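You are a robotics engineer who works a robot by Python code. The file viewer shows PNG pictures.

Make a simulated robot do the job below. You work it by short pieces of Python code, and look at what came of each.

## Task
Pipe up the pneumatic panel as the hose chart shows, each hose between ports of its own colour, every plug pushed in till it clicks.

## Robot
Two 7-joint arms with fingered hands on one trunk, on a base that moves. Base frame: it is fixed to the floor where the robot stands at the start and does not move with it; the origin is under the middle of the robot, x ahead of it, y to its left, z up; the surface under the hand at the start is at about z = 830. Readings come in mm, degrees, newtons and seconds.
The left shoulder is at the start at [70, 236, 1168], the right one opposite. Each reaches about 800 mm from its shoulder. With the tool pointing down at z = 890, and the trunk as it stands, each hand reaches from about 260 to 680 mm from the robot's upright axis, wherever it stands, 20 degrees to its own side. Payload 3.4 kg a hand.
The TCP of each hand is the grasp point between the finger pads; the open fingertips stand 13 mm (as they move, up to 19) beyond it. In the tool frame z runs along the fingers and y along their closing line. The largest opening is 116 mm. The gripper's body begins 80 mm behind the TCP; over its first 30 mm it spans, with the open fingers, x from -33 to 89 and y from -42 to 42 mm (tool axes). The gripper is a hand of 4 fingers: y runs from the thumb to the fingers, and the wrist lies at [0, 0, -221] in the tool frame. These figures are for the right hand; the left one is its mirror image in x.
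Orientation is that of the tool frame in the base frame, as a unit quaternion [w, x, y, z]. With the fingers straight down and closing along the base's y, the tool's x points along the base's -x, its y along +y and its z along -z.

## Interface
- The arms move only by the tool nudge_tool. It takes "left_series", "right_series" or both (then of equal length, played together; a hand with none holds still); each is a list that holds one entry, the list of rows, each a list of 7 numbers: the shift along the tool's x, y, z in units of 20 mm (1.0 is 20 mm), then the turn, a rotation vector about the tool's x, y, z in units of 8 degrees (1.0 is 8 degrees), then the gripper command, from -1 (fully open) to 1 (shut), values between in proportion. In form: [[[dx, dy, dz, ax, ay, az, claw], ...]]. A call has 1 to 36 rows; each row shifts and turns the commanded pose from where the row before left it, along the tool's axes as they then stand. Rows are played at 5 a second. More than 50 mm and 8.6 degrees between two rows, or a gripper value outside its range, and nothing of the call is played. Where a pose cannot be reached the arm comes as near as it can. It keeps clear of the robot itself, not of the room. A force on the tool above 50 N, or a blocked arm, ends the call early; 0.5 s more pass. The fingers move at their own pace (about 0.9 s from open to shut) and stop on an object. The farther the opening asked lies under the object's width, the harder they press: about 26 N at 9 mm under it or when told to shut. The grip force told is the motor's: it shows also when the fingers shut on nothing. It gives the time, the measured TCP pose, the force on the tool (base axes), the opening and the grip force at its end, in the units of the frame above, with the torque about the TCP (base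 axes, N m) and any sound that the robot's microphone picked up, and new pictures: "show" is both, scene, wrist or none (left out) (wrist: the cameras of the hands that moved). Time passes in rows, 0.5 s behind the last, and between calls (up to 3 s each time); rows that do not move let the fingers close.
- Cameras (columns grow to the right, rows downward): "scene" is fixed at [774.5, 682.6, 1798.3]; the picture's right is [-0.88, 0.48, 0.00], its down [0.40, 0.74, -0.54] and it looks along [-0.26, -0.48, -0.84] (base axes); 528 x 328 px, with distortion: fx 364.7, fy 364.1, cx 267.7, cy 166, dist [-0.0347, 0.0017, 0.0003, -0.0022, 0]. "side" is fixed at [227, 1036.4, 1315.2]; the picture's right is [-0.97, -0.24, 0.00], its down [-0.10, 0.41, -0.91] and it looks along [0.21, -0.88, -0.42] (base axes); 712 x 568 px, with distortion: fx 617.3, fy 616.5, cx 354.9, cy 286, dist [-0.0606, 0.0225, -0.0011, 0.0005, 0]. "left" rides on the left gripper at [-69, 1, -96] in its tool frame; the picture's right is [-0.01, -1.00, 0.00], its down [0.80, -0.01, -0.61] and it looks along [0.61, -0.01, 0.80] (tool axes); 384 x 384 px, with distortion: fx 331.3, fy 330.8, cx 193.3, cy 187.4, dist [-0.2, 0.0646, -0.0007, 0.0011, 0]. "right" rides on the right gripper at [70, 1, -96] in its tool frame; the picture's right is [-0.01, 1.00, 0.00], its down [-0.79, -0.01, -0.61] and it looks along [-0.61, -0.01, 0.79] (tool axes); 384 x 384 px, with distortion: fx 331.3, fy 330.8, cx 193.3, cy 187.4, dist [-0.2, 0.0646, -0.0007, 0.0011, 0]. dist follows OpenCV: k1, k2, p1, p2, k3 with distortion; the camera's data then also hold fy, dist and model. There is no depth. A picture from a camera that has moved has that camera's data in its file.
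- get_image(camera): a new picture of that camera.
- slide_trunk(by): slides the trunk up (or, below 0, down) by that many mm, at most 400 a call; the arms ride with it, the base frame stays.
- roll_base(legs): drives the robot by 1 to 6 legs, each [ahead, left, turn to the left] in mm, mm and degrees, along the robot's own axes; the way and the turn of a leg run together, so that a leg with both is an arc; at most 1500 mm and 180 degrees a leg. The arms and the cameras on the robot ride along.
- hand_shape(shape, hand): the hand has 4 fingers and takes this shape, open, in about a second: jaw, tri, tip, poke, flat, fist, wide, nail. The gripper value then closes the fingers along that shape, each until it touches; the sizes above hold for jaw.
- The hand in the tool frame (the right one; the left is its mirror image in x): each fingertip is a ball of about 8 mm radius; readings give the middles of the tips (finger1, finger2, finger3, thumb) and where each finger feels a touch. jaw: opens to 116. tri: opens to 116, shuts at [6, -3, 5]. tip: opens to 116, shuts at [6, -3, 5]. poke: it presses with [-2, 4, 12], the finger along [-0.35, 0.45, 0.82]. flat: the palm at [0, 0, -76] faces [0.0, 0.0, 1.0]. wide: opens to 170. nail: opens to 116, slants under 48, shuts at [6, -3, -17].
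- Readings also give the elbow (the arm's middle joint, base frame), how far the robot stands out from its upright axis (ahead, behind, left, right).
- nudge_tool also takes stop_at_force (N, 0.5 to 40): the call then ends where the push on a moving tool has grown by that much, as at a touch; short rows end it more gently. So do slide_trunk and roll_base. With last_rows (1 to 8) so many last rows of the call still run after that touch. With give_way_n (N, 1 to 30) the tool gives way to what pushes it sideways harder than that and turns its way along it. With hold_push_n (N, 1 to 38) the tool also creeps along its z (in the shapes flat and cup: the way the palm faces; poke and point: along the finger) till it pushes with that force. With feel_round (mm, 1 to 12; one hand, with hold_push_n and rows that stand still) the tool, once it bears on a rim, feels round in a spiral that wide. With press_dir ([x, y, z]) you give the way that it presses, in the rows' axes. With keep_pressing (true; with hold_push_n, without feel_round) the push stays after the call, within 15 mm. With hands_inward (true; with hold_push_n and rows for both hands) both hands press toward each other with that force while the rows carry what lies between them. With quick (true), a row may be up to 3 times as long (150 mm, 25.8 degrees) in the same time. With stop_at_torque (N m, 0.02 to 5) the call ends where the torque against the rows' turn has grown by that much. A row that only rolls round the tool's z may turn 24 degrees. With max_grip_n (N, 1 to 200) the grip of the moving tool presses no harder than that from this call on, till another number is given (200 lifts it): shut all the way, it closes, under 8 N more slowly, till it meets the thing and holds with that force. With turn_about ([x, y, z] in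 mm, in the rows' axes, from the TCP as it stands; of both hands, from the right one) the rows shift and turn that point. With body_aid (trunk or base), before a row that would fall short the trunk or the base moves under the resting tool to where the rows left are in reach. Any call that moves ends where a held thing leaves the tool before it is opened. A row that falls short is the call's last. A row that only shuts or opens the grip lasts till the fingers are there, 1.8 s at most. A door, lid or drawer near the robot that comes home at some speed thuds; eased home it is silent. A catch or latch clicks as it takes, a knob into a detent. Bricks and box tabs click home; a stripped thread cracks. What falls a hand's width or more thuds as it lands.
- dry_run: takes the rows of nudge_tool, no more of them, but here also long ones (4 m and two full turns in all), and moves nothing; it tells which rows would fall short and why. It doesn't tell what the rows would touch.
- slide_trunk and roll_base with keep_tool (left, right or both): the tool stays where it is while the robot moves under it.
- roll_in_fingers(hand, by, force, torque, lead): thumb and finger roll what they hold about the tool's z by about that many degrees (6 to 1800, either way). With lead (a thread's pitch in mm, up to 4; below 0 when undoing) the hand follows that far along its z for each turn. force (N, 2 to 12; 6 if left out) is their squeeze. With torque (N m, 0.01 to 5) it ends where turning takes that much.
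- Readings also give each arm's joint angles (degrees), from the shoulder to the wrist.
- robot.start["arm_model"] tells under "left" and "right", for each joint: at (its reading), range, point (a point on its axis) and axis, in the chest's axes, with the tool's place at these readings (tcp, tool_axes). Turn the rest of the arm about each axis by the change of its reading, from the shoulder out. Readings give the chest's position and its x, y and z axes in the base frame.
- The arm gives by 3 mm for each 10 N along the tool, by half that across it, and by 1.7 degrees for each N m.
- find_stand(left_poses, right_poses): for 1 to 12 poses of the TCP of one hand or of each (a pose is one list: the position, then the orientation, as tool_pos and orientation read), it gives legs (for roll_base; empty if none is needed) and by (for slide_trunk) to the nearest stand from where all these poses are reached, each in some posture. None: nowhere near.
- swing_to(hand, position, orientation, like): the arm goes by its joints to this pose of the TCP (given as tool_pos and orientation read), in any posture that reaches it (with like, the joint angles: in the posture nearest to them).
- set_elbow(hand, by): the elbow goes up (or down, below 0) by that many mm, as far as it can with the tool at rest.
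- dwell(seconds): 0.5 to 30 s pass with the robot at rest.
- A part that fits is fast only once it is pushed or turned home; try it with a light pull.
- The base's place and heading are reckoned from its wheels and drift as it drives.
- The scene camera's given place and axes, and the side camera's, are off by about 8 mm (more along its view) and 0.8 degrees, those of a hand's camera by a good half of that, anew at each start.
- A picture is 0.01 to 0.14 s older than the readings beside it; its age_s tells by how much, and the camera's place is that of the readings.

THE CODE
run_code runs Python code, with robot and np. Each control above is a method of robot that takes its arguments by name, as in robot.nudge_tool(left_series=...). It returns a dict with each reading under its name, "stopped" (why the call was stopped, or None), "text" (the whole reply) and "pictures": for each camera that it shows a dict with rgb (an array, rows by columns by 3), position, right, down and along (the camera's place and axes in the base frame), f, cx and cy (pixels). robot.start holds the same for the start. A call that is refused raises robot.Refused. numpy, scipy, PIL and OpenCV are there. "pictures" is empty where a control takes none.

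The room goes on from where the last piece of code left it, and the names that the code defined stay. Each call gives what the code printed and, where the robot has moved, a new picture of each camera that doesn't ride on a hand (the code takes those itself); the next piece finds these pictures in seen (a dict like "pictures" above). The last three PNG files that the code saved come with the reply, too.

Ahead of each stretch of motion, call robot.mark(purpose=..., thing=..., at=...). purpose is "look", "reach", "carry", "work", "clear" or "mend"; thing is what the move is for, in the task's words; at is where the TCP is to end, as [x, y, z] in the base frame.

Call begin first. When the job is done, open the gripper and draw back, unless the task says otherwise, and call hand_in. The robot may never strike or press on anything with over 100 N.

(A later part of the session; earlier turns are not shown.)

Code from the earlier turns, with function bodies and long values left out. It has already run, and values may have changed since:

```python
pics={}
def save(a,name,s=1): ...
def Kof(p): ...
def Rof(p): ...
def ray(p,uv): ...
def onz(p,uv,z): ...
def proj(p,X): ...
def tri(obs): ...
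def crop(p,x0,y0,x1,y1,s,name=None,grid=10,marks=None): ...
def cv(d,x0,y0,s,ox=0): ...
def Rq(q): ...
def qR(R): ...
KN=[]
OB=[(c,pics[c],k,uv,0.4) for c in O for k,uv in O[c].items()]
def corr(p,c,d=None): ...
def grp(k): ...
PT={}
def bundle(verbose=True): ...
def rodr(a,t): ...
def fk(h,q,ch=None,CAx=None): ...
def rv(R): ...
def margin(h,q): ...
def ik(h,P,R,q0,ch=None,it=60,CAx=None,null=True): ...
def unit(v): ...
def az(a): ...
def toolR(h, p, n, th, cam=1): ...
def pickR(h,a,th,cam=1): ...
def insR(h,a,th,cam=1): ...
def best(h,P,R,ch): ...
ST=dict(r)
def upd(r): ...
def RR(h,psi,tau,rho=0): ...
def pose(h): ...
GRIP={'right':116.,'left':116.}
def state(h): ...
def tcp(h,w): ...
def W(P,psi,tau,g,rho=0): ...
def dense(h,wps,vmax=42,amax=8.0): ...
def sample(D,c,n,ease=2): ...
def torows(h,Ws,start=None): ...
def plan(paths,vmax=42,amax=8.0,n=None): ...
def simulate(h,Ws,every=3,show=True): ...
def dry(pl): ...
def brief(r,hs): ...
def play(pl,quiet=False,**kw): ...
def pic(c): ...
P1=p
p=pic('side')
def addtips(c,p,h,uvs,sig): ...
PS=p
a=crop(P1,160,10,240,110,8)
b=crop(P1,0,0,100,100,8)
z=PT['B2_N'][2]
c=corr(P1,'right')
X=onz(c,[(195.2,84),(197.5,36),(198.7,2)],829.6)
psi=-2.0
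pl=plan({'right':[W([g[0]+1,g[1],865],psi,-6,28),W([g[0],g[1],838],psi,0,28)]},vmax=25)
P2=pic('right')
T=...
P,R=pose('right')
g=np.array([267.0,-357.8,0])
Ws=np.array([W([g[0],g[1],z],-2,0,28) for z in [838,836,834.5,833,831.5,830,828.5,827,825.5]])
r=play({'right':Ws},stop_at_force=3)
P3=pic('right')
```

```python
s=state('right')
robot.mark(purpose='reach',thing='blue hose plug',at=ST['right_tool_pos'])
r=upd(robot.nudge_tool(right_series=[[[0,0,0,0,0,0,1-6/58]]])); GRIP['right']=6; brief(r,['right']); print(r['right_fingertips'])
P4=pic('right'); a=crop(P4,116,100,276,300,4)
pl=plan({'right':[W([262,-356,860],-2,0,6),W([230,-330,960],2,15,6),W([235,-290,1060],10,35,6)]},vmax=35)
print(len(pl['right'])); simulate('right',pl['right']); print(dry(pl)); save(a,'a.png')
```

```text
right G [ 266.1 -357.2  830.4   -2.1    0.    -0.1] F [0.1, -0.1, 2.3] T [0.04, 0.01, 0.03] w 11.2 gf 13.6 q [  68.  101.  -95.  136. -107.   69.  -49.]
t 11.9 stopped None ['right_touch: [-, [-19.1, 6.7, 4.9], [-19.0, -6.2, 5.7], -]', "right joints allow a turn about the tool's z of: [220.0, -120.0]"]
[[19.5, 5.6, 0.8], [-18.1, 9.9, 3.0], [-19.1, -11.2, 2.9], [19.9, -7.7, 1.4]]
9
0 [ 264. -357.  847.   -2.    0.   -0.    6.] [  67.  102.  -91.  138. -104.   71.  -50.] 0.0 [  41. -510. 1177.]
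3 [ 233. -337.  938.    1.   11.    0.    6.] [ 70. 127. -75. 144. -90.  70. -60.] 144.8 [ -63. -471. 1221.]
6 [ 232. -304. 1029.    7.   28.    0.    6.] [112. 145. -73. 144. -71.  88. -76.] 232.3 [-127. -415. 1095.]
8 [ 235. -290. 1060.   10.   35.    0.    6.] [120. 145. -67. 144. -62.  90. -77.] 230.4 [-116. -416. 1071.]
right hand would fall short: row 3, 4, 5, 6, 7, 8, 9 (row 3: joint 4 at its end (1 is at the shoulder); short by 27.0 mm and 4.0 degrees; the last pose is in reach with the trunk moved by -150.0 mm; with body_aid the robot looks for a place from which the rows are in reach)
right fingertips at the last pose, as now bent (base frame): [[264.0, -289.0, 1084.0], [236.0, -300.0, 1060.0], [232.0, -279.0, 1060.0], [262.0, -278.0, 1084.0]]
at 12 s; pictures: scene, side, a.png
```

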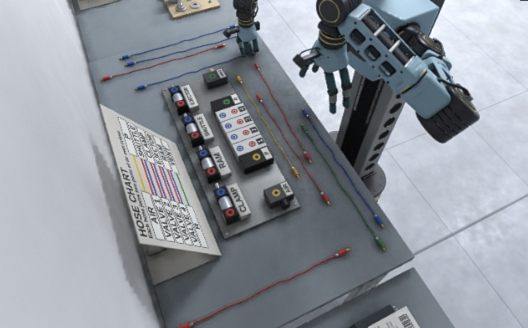

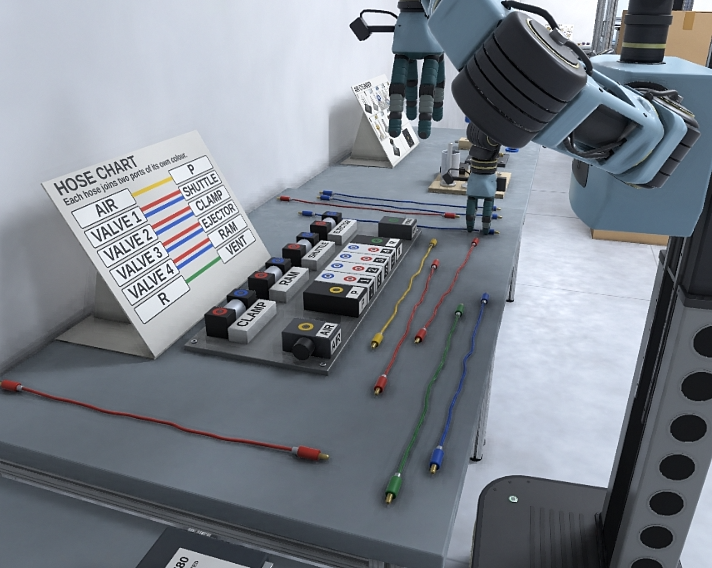

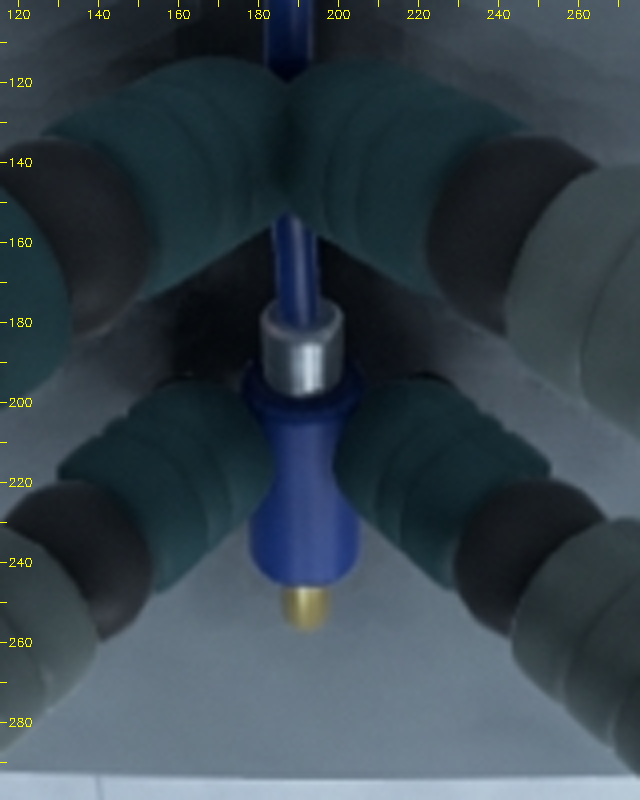

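```python
far=PT['B2_F']
for P,psi,tau in [((300,-400,1110),0,10),((300,-400,1110),0,20),((310,-380,1130),0,10),((320,-380,1130),0,20),((330,-350,1150),10,20),((260,-440,1060),0,10),((240,-450,1030),0,0),((240,-450,1030),0,10),((330,-330,1150),30,30),((300,-330,1130),50,30)]:
    h=P[2]-830; d=np.sqrt(440**2-h**2); v=(far-P)[:2]; f=np.array(P[:2])+d*v/np.linalg.norm(v)
    sc_,q,e,pts=best('right',*tcp('right',W(P,psi,tau,6)),np.array(ST['chest position']))
    print(P,psi,tau,'far->',f,round(sc_),q.round(),pts[3].round())
```

```text
(300, -400, 1110) 0 10 far-> [ 639.  -382.8] 13 [ 66. 107. -34. 126. -69. 102. -65.] [  19. -503. 1215.]
(300, -400, 1110) 0 20 far-> [ 639.  -382.8] 12 [ 78. 115. -44. 132. -69.  93. -67.] [ -23. -492. 1207.]
(310, -380, 1130) 0 10 far-> [ 631.9 -379.1] 2 [ 82.  94. -43. 124. -72. 113. -56.] [  72. -511. 1187.]
(320, -380, 1130) 0 20 far-> [ 641.9 -379.1] 15 [ 67. 108. -31. 129. -69.  96. -61.] [  14. -501. 1216.]
(330, -350, 1150) 10 20 far-> [ 631.1 -372.6] 17 [ 46. 109.  -9. 127. -63.  93. -67.] [  29. -497. 1244.]
(260, -440, 1060) 0 10 far-> [ 631.8 -390.1] 13 [ 74. 124. -54. 131. -70.  91. -78.] [ -56. -476. 1219.]
(240, -450, 1030) 0 0 far-> [ 627.6 -392. ] 14 [ 65. 124. -55. 130. -71.  91. -80.] [ -44. -476. 1238.]
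(240, -450, 1030) 0 10 far-> [ 627.6 -392. ] 9 [ 80. 130. -65. 135. -74.  88. -82.] [ -81. -464. 1203.]
(330, -330, 1150) 30 30 far-> [ 629.6 -368.1] 14 [ 94. 102. -50. 130. -63.  92. -84.] [  32. -509. 1182.]
(300, -330, 1130) 50 30 far-> [ 619.7 -367.7] 13 [  91.  111.  -53.  131.  -52.   90. -110.] [  -8. -500. 1182.]
at 12 s; pictures: none, as the robot has not moved
```

```python
pl=plan({'right':[W([270,-359,865],-2,0,6),W([312,-380,1010],12,14,6),W([345,-355,1160],30,38,6)]},vmax=35)
print(len(pl['right'])); simulate('right',pl['right']); t=dry(pl); print(t)
if t.startswith('every'):
    robot.mark(purpose='carry',thing='blue hose plug',at=tcp('right',pl['right'][-1])[0].tolist())
    r=play(pl); print(r['right_fingertips'])
    P5=pic('right'); crop(P5,0,0,384,384,2,'a.png'); crop(pic('side'),280,20,560,260,4,'b.png')
```

```text
12
0 [ 268. -358.  847.   -2.    0.   -0.    6.] [  68.  102.  -91.  137. -104.   71.  -50.] 0.0 [  43. -510. 1176.]
3 [ 291. -372.  942.    4.    5.    0.    6.] [ 72. 108. -74. 139. -90.  81. -62.] 0.0 [  16. -505. 1191.]
6 [ 318. -379. 1035.   15.   17.    0.    6.] [ 77. 113. -59. 136. -76.  83. -79.] 0.0 [  -8. -499. 1198.]
9 [ 339. -364. 1128.   26.   32.    0.    6.] [ 84. 113. -49. 130. -63.  82. -91.] 0.0 [ -13. -498. 1194.]
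11 [ 345. -355. 1160.   30.   38.    0.    6.] [ 85. 112. -47. 128. -58.  81. -95.] 0.0 [ -10. -499. 1192.]
every row is in reach
right fingertips at the last pose, as now bent (base frame): [[370.0, -344.0, 1185.0], [349.0, -364.0, 1160.0], [338.0, -346.0, 1160.0], [365.0, -335.0, 1185.0]]
right G [ 270.2 -360.9  857.4   -1.5    0.2   -0.2] F [0.2, -0.9, -0.5] T [-0.01, 0.04, 0.0] w 8.8 gf 5.1 q [  68.  103.  -89.  138. -102.   73.  -52.]
t 13.1 stopped stopped in row 4 (right hand): the held thing left the tool; the commanded pose is now the measured one ['right_touch: [-, [-18.8, 5.3, 6.0], [-19.2, -5.8, 5.3], -]', "right joints allow a turn about the tool's z of: [220.0, -120.0]", 'stopped in row 4 (right hand): the held thing left the tool; the commanded pose is now the measured one']
[[19.2, 6.3, 2.1], [-19.2, 10.7, 4.1], [-19.0, -12.3, 4.7], [18.8, -9.1, 2.9]]
at 13 s; pictures: scene, side, a.png, b.png
```

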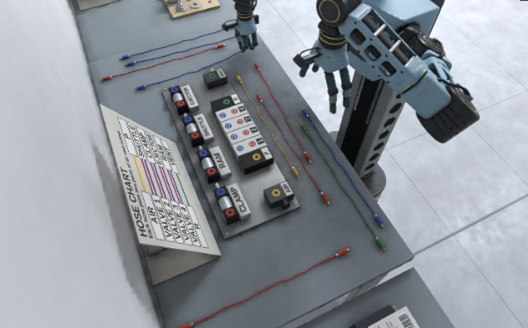

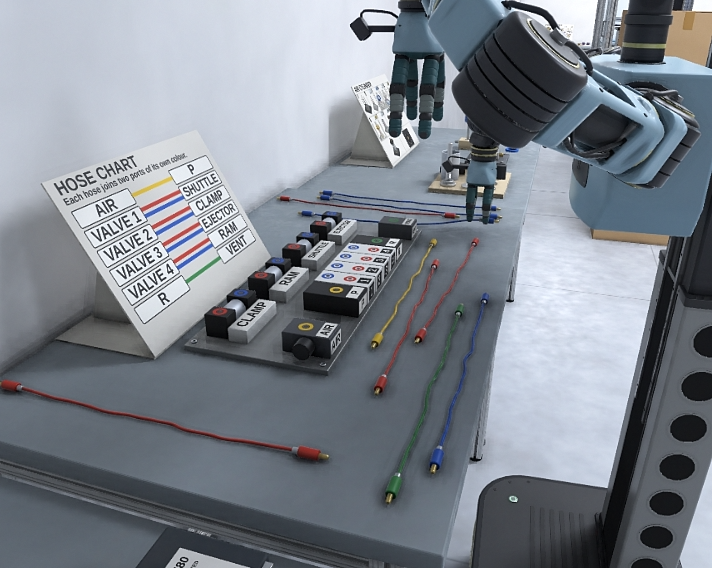

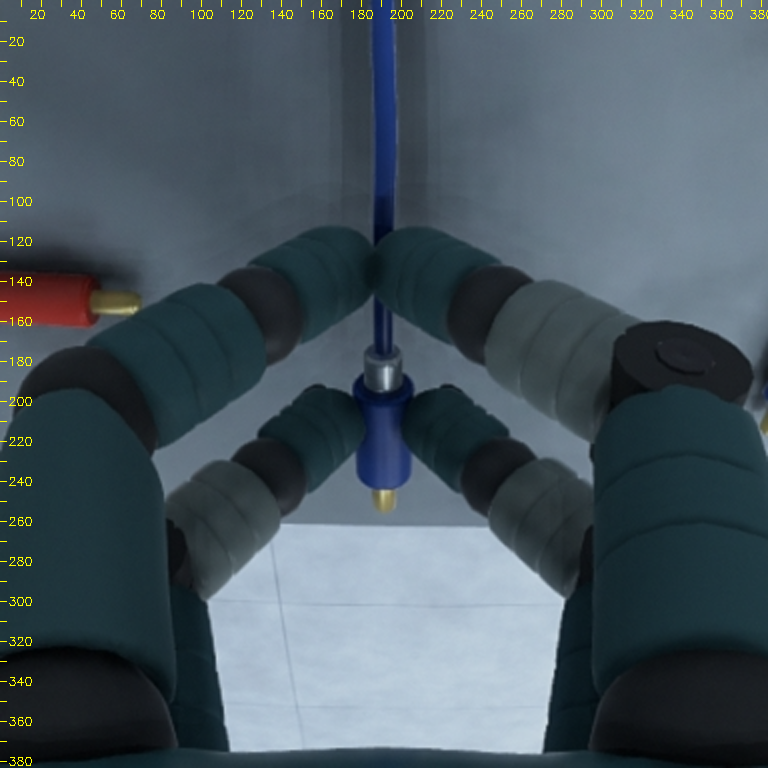

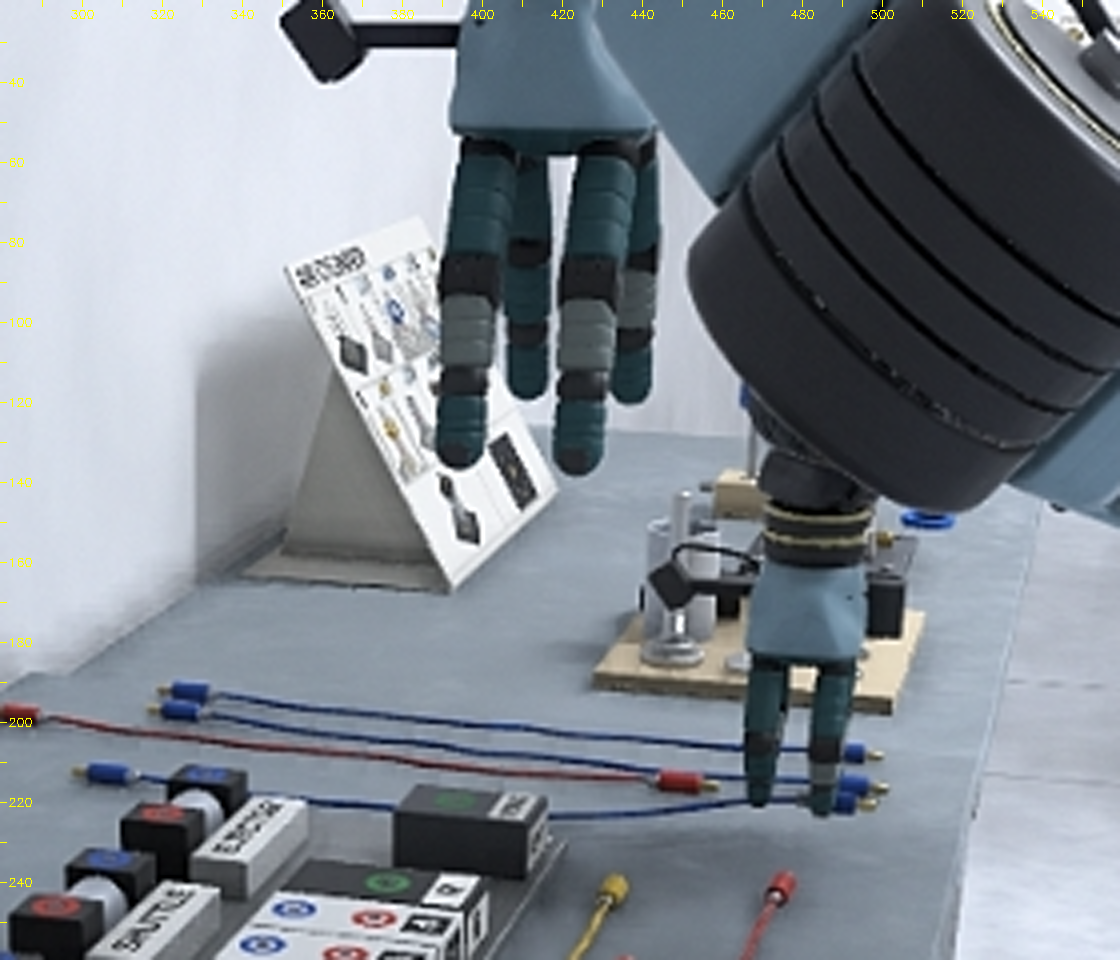

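```python
robot.mark(purpose='carry',thing='blue hose plug',at=tcp('right',W([345,-355,1160],30,38,0))[0].tolist())
r=upd(robot.nudge_tool(right_series=[[[0,0,0,0,0,0,1]]])); GRIP['right']=0; brief(r,['right']); print(r['right_fingertips'])
P5=pic('right'); a=crop(P5,116,100,276,300,4)
if r['right_gripper_width']>3:
    pl=plan({'right':[W([312,-380,1010],12,14,0),W([345,-355,1160],30,38,0)]},vmax=35)
    r=play(pl); print(r['right_fingertips'])
P6=pic('right'); b=crop(P6,0,0,384,384,2); save(np.hstack([a[:768],b]),'a.png'); crop(pic('side'),280,20,560,260,4,'b.png');
```

```text
right G [ 269.6 -360.   856.4   -1.6    0.3   -0.1] F [0.6, 0.9, 0.0] T [0.0, 0.05, 0.01] w 8.8 gf 5.4 q [  68.  103.  -89.  138. -103.   72.  -52.]
t 18.6 stopped None ['right_touch: [-, [-18.3, 6.8, 6.2], [-19.2, -5.9, 6.1], -]', "right joints allow a turn about the tool's z of: [220.0, -120.0]"]
[[19.2, 6.3, 2.1], [-19.2, 10.7, 4.1], [-19.0, -12.3, 4.7], [18.8, -9.1, 2.9]]
right G [ 346.6 -353.2 1159.7   30.1   37.8    0.4] F [1.0, 0.5, 0.4] T [-0.02, 0.01, 0.02] w 0.0 gf 25.8 q [ 99. 108. -57. 128. -62.  86. -92.]
t 21.7 stopped None ["right joints allow a turn about the tool's z of: [290.0, -80.0]", 'heard: thud']
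[[19.2, 5.2, 4.2], [-19.1, 4.6, 3.6], [-18.8, -4.7, 4.4], [19.7, -4.5, 4.2]]
at 22 s; pictures: scene, side, a.png, b.png
```

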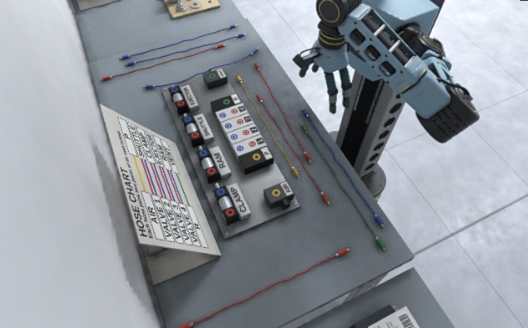

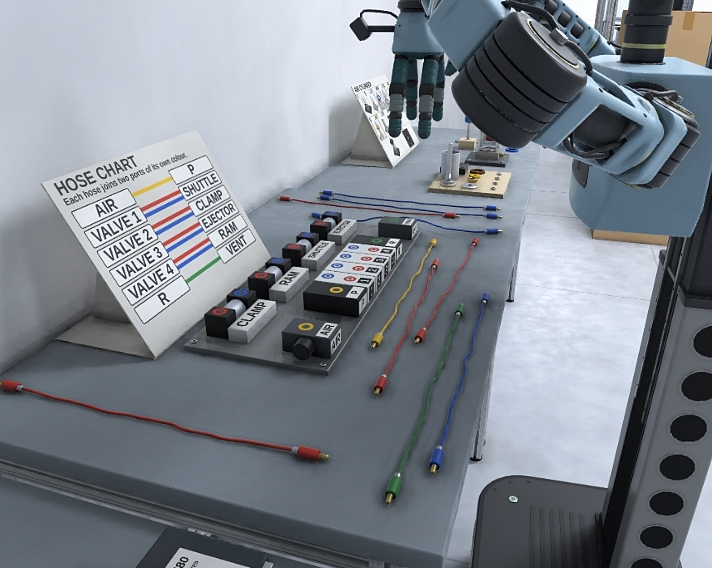

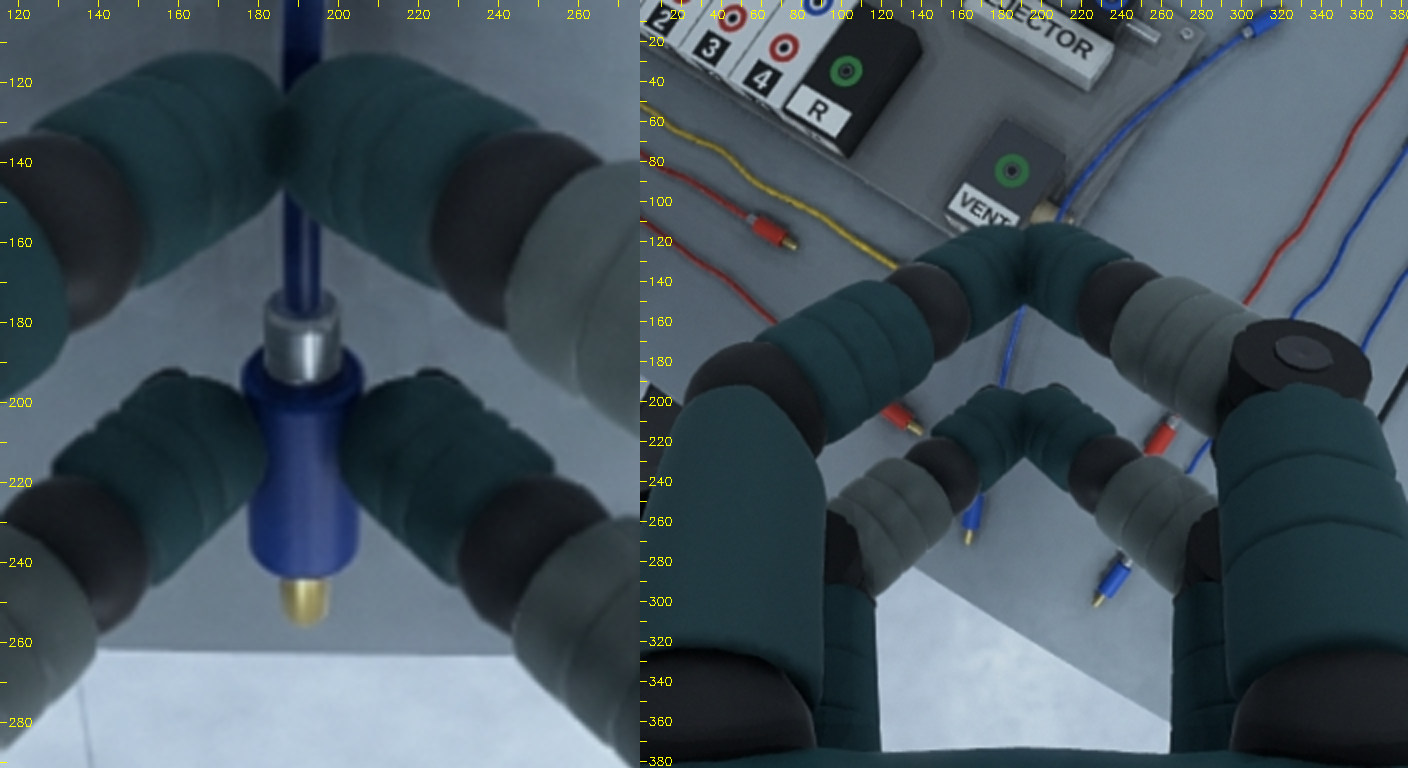

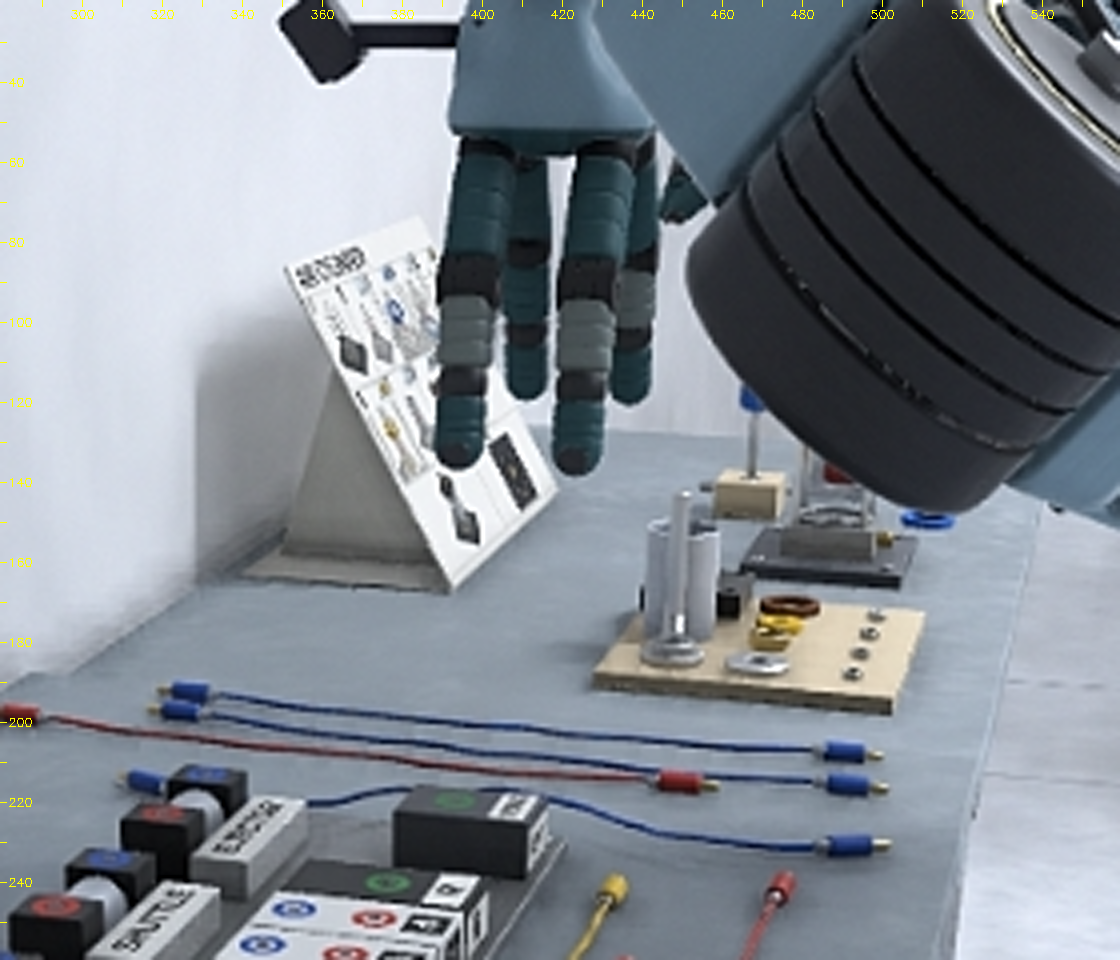

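```python
robot.mark(purpose='mend',thing='blue hose plug',at=ST['right_tool_pos'])
r=upd(robot.hand_shape(shape='nail',hand='right')); print(r['right_fingertips'],r['right_gripper_width']); GRIP['right']=r['right_gripper_width']
P7=pic('right'); c=corr(P7,'right')
crop(P7,0,0,384,384,4,'a.png',marks=proj(c,[PT[k] for k in PT]))
a=crop(pic('side'),460,215,520,250,10); b=crop(pic('scene'),225,35,285,70,10); save(np.hstack([a,b]),'b.png')
```

```text
[[18.9, 57.1, 7.4], [-18.1, 62.4, 6.4], [-18.7, -60.8, 7.8], [19.1, -61.1, 6.9]] 115.4
at 23 s; pictures: scene, side, a.png, b.png
```

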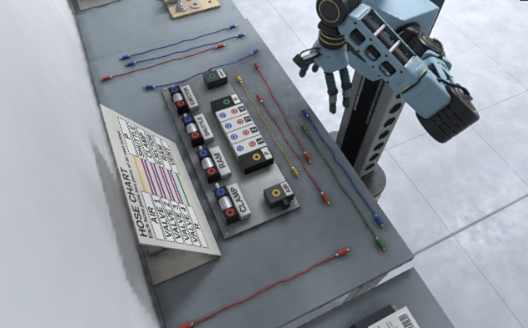

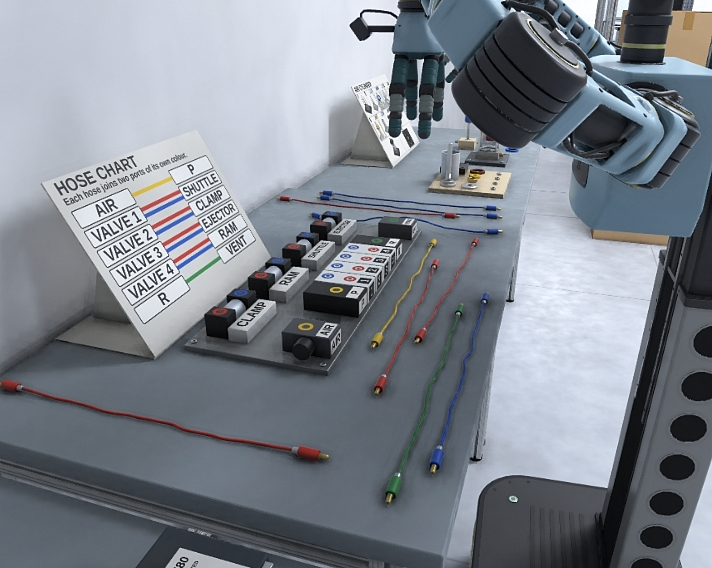

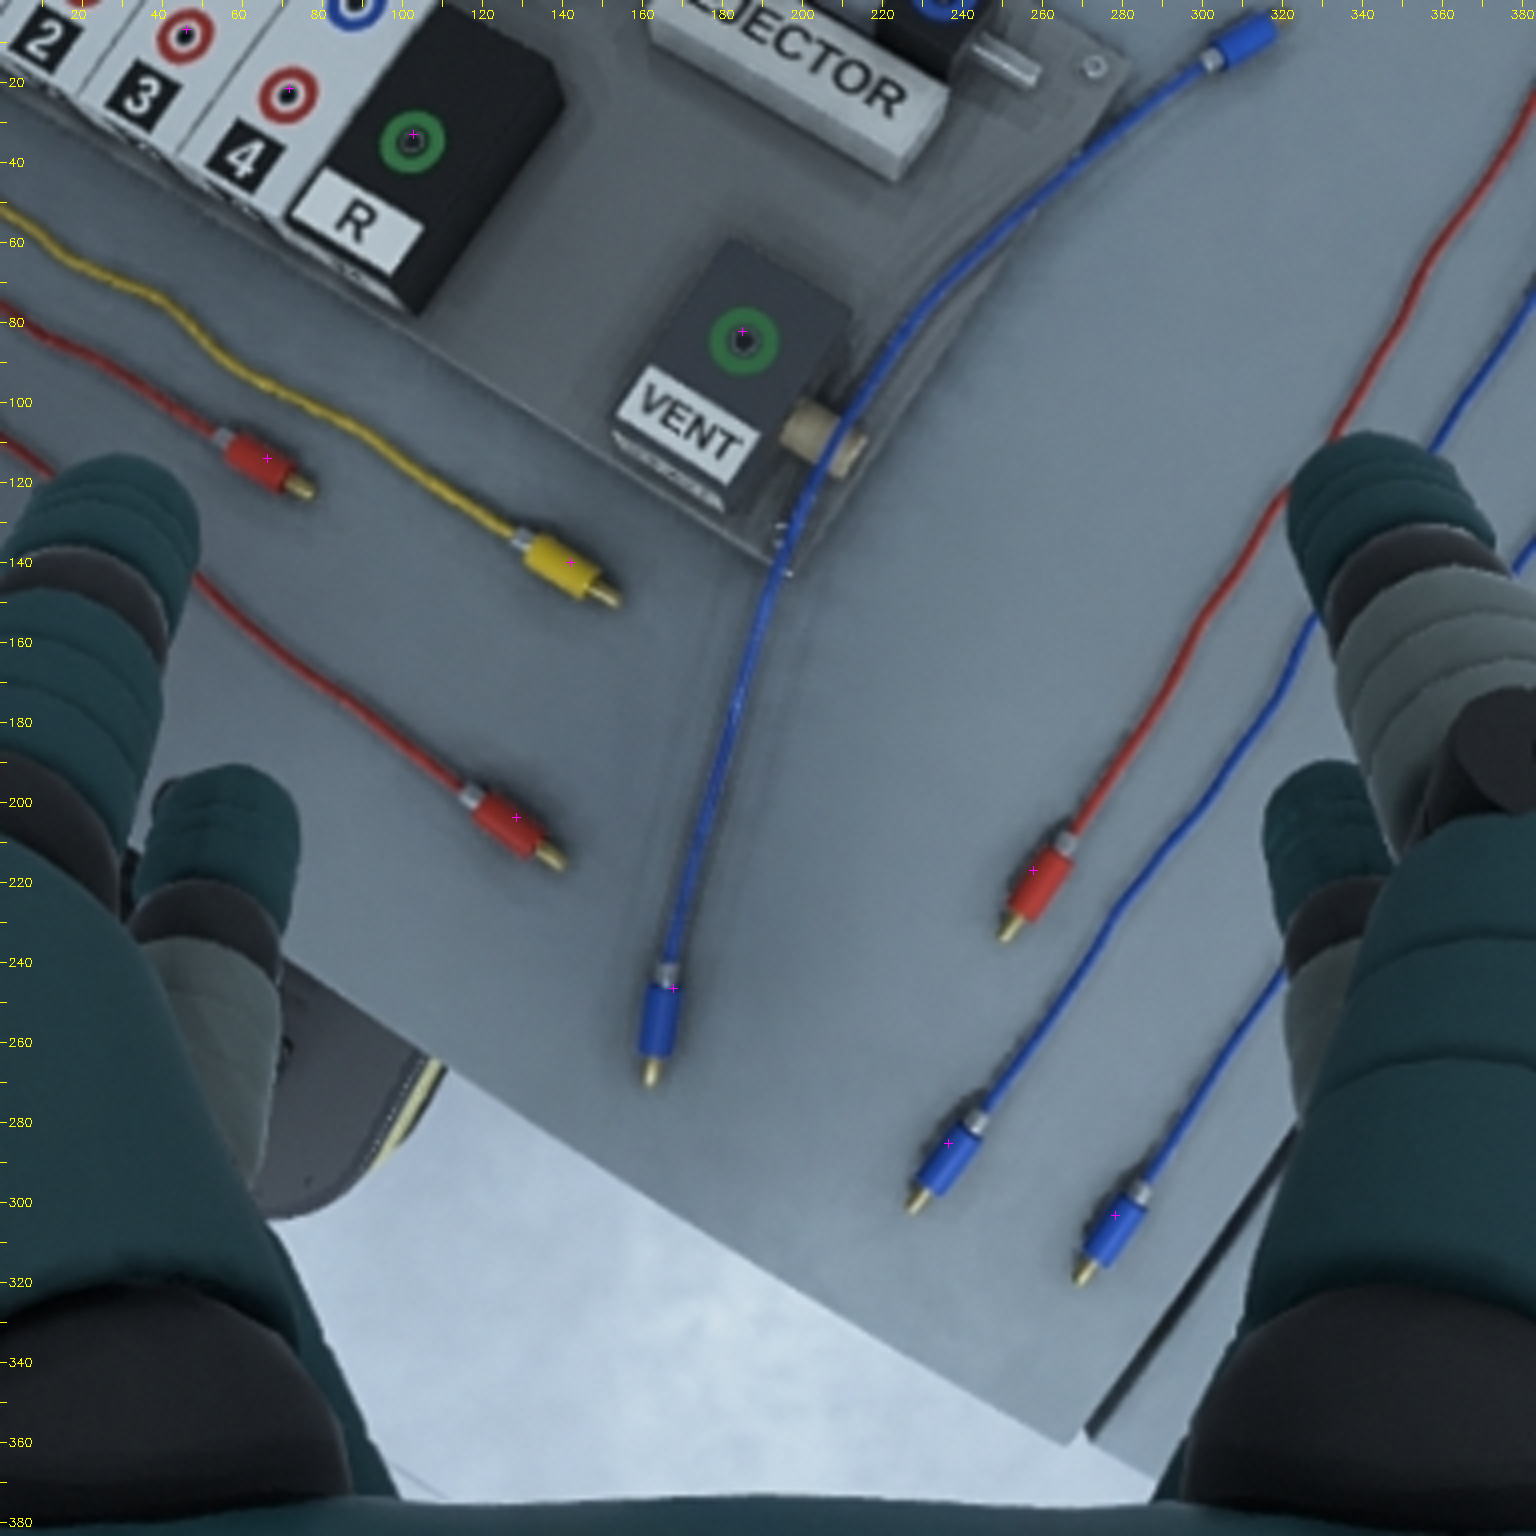

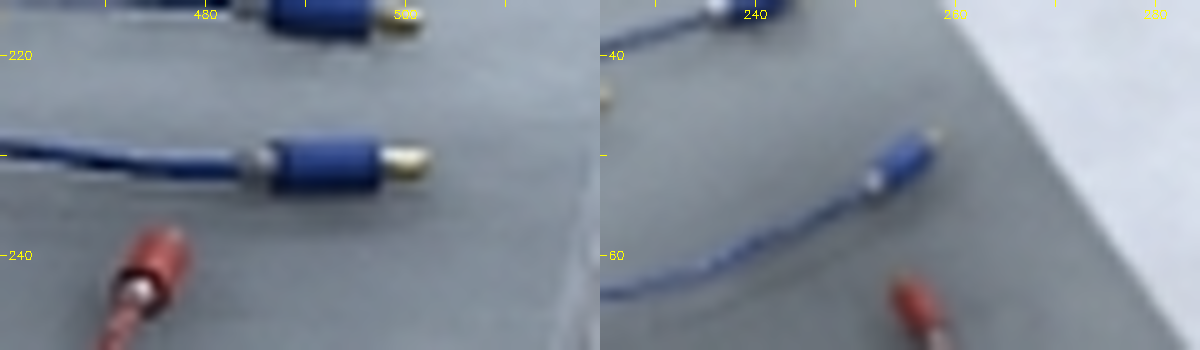

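```python
for k,uv in cv(dict(r3=(184,35),r4=(288,95),R=(412,141),VENT=(744,340),R1_R=(258,464),Y_R=(561,566),R2_R=(508,825),R4_N=(1040,884),B3_N=(948,1159),B4_N=(1114,1231),B2_N2=(659,1020)),0,0,4).items(): OB.append(('right',P7,k,uv,0.5))
OB.append(('side',PS,'B2_N2',np.array([460+327/10-.5,215+165/10-.5]),0.4)); OB.append(('scene',pics['scene'],'B2_N2',np.array([225+303/10-.5,35+157/10-.5]),0.4))
bundle()
for k in ['B2_N2','R2_R','b4','RAb','EJb','AIR']: print(k,PT[k])
c=corr(P7,'right'); X=onz(c,[(649/4-.5,1087/4-.5),(667/4-.5,975/4-.5),(1247/4-.5,38/4-.5)],PT['B2_N2'][2]); print(X)
psi=np.degrees(np.arctan2(*(X[1]-X[0])[1::-1])); print(psi)
g=PT['B2_N2']+3*az(psi)
pl=plan({'right':[W([g[0]+25,g[1],930],psi-2,6,30),W([g[0],g[1],848],psi,0,24)]},vmax=40); print(len(pl['right'])); simulate('right',pl['right']); t=dry(pl); print(t)
if t.startswith('every'):
    robot.mark(purpose='mend',thing='blue hose plug',at=tcp('right',pl['right'][-1])[0].tolist())
    r=play(pl); print(r['right_fingertips'])
    P8=pic('right'); crop(P8,0,0,384,384,3,'a.png',marks=[proj(corr(P8,'right'),PT['B2_N2'])]); crop(pic('side'),440,160,540,250,8,'b.png')
```

```text
rms 0.5510637284404758 zg [865.8 870.4 865.6 829.1]
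scene [-0.47, 5.17, -1.51, -0.05, 0.6, -0.12]
side [-3.74, 0.98, -0.77, 0.3, -0.45, -0.43]
left [-0.35, -0.07, 0.82, -0.06, 0.02, 0.01]
right [-0.47, -1.91, -4.71, -0.3, 0.33, 0.07]
B2_N2 [ 252.3 -358.6  829.1]
R2_R [ 287.3 -277.3  829.2]
b4 [517.5 -83.8 865.8]
RAb [635.3  30.3 870.4]
EJb [ 616.2 -267.9  870.5]
AIR [504.9 256.9 865.6]
[[ 229.1 -367.4  829.1]
 [ 268.3 -353.2  829.1]
 [ 687.5 -370.9  829.1]]
19.976468170129174
10
0 [ 342. -354. 1141.   28.   35.    0.  105.] [ 96. 109. -56. 130. -64.  86. -90.] 0.0 [   4. -504. 1174.]
3 [ 310. -357. 1032.   20.   17.    0.   54.] [ 80. 112. -61. 140. -75.  82. -80.] 0.0 [  -8. -499. 1193.]
6 [ 278. -358.  923.   18.    5.    0.   29.] [ 63. 110. -71. 143. -91.  74. -73.] 0.0 [  13. -503. 1204.]
9 [ 255. -358.  848.   20.    0.    0.   24.] [  52.  104.  -77.  140. -104.   68.  -70.] 0.0 [  42. -509. 1195.]
every row is in reach
right fingertips at the last pose, as now bent (base frame): [[312.0, -409.0, 849.0], [276.0, -422.0, 849.0], [232.0, -299.0, 848.0], [267.0, -286.0, 848.0]]
right G [ 256.3 -359.6  850.1   19.9   -0.2   -0.1] F [0.2, 0.0, -0.4] T [0.02, 0.03, 0.01] w 24.3 gf 0.0 q [  68.  104.  -93.  140. -105.   72.  -71.]
t 25.9 stopped None ["right joints allow a turn about the tool's z of: [240.0, -100.0]"]
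[[18.3, 20.8, -16.7], [-19.1, 20.6, -17.9], [-19.2, -19.2, -18.3], [18.3, -20.0, -16.8]]
at 26 s; pictures: scene, side, a.png, b.png
```

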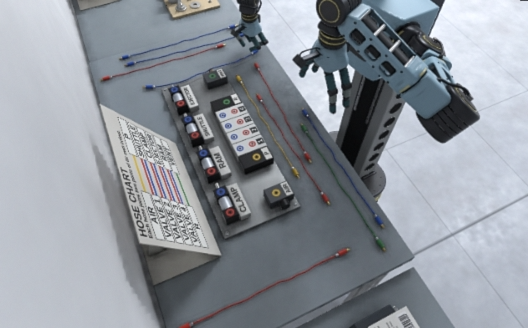

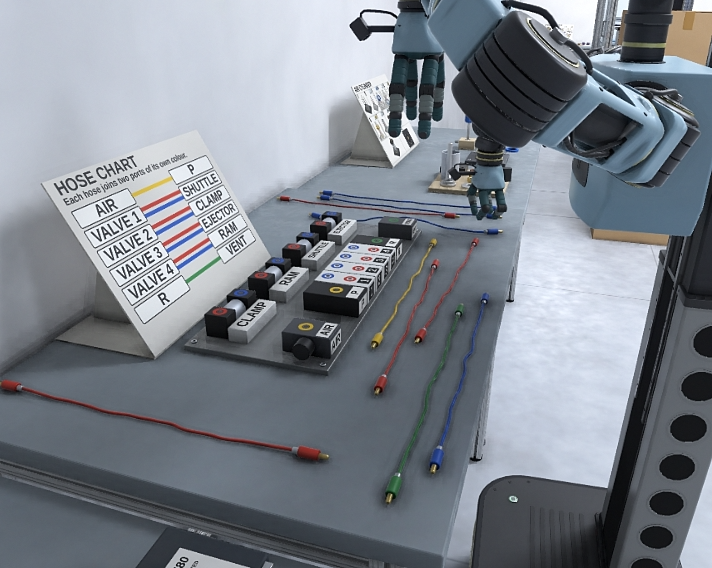

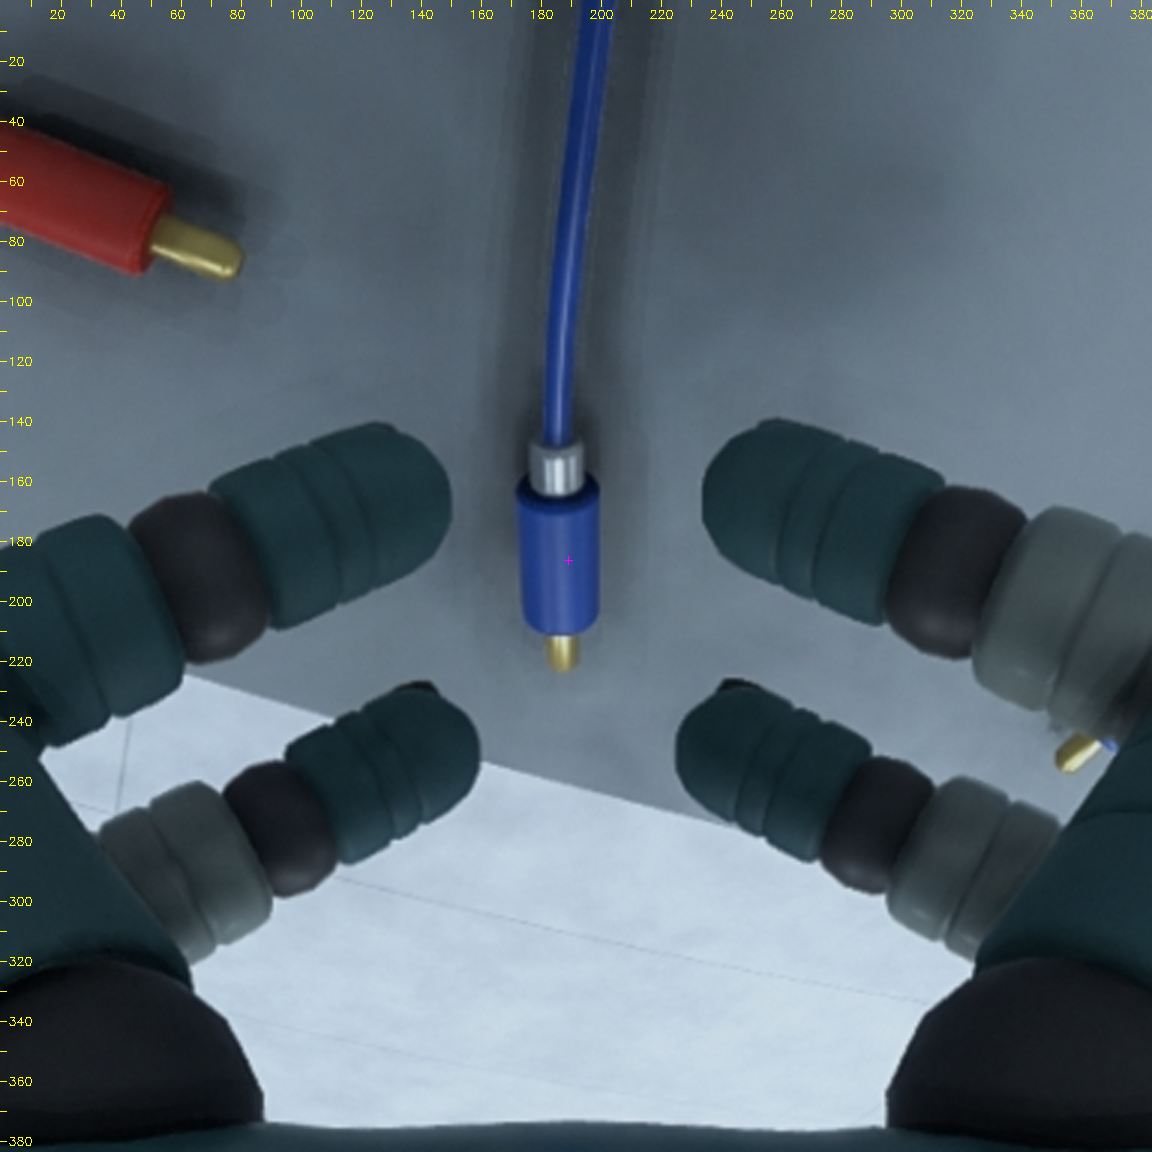

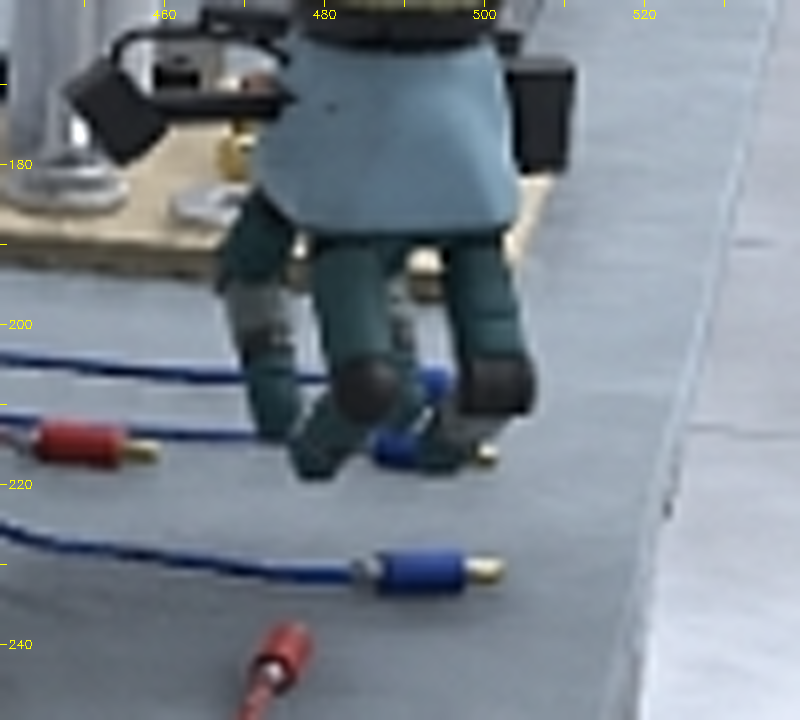

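```python
G={'right':np.array([-19,0,-17.5]),'left':np.array([19,0,-17.5])}
c=corr(P8,'right'); P,R=pose('right'); print('G px',proj(c,P+R@G['right']),proj(c,P+R@[19,0,-17]))
ZT=829.1
X=onz(c,[(185.7,186.5),(187,222),(185,150)],ZT); print(X); psi=np.degrees(np.arctan2(*(X[2]-X[1])[1::-1])); print(psi)
g=X[0]+3*az(psi)
Ws=np.array([W([g[0],g[1],z],psi,0,24) for z in [858,846,839,836,834,832.5,831,829.5,828,826.5]])
robot.mark(purpose='mend',thing='blue hose plug',at=tcp('right',Ws[-3])[0].tolist())
r=play({'right':Ws},stop_at_force=3); print(r['right_fingertips'])
P9=pic('right'); crop(P9,96,130,296,310,4,'a.png');
```

```text
G px [194.4 249.5] [194.  161.5]
[[ 251.7 -357.3  829.1]
 [ 230.  -365.4  829.1]
 [ 270.6 -350.5  829.1]]
20.116080038681968
right G [ 252.3 -357.9  829.9   20.1    0.    -0.5] F [-0.4, -1.1, 1.0] T [0.04, -0.01, 0.01] w 24.6 gf 0.1 q [  64.  100.  -97.  138. -113.   65.  -68.]
t 29.2 stopped stopped in row 10 (right hand): the force on the tool changed by as much as was asked; the commanded pose now lies on the row's line, as far along as the tool got ['right_touch: [[17.5, 18.8, -8.1], -, -, [19.4, -17.5, -8.7]]', "right joints allow a turn about the tool's z of: [240.0, -100.0]", "stopped in row 10 (right hand): the force on the tool changed by as much as was asked; the commanded pose now lies on the row's line, as far along as the tool got"]
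[[18.9, 20.0, -18.2], [-19.1, 20.6, -17.9], [-19.2, -19.2, -18.3], [19.3, -19.3, -18.1]]
at 29 s; pictures: scene, side, a.png
```

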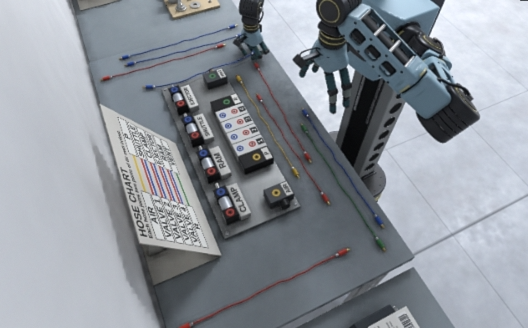

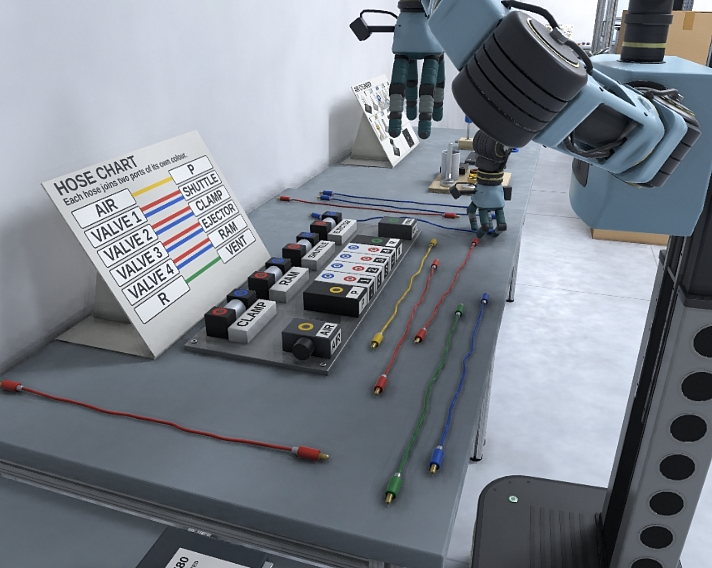

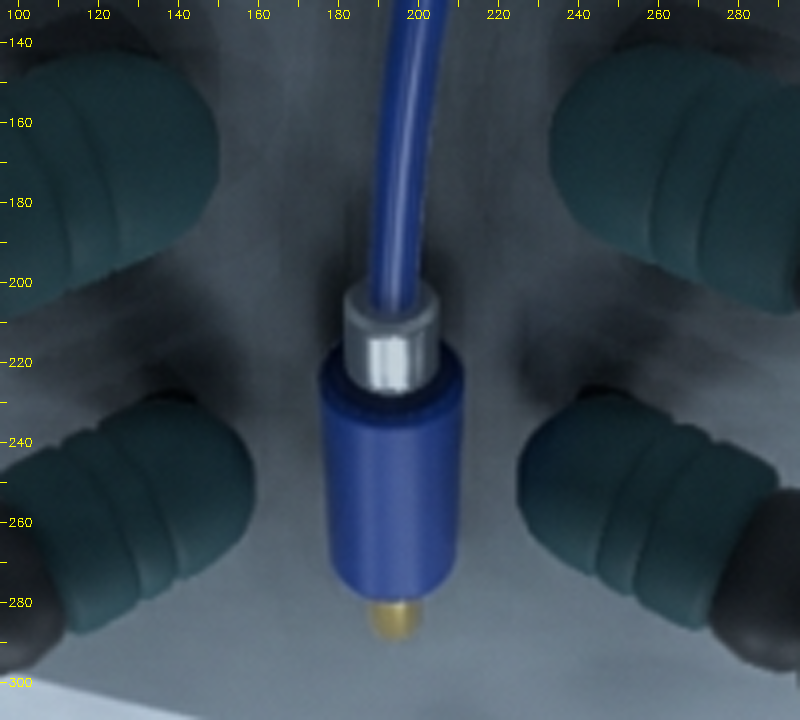

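```python
s=state('right')
Ws=np.array([W(s[:3]+1.5*az(s[3])+[0,0,-.5],s[3],1.5,24)]*3)
r=play({'right':Ws},hold_push_n=3); print(r['right_fingertips'])
r=upd(robot.nudge_tool(right_series=[[[0,0,0,0,0,0,1]]],hold_push_n=3,max_grip_n=5)); GRIP['right']=0; brief(r,['right']); print(r['right_fingertips'])
P10=pic('right'); crop(P10,96,130,296,310,4,'a.png');
```

```text
right G [ 253.5 -357.3  829.7   20.     1.5    0.4] F [-1.0, 0.0, 4.3] T [-0.03, 0.09, -0.01] w 24.2 gf 0.0 q [  63.  101.  -97.  137. -113.   63.  -69.]
t 30.4 stopped None ['right_touch: [-, [-23.0, 17.9, -9.2], [-22.7, -17.9, -9.4], -]', "right joints allow a turn about the tool's z of: [240.0, -100.0]"]
[[18.4, 20.1, -17.5], [-19.1, 20.6, -17.9], [-19.2, -19.2, -18.3], [19.1, -19.6, -16.8]]
right G [ 253.6 -357.   829.6   20.     1.6    0.3] F [-0.5, -0.3, 1.9] T [0.01, -0.03, -0.05] w 1.0 gf 4.6 q [  63.  101.  -97.  138. -113.   62.  -69.]
t 32.1 stopped None ['right_touch: [[14.5, 3.5, -10.0], [-19.2, 7.4, -17.9], [-19.1, -4.6, -16.5], -]', "right joints allow a turn about the tool's z of: [240.0, -100.0]"]
[[18.9, 8.8, -16.8], [-19.1, 13.8, -18.5], [-19.5, -10.6, -18.4], [19.3, -6.3, -16.7]]
at 32 s; pictures: scene, side, a.png
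```

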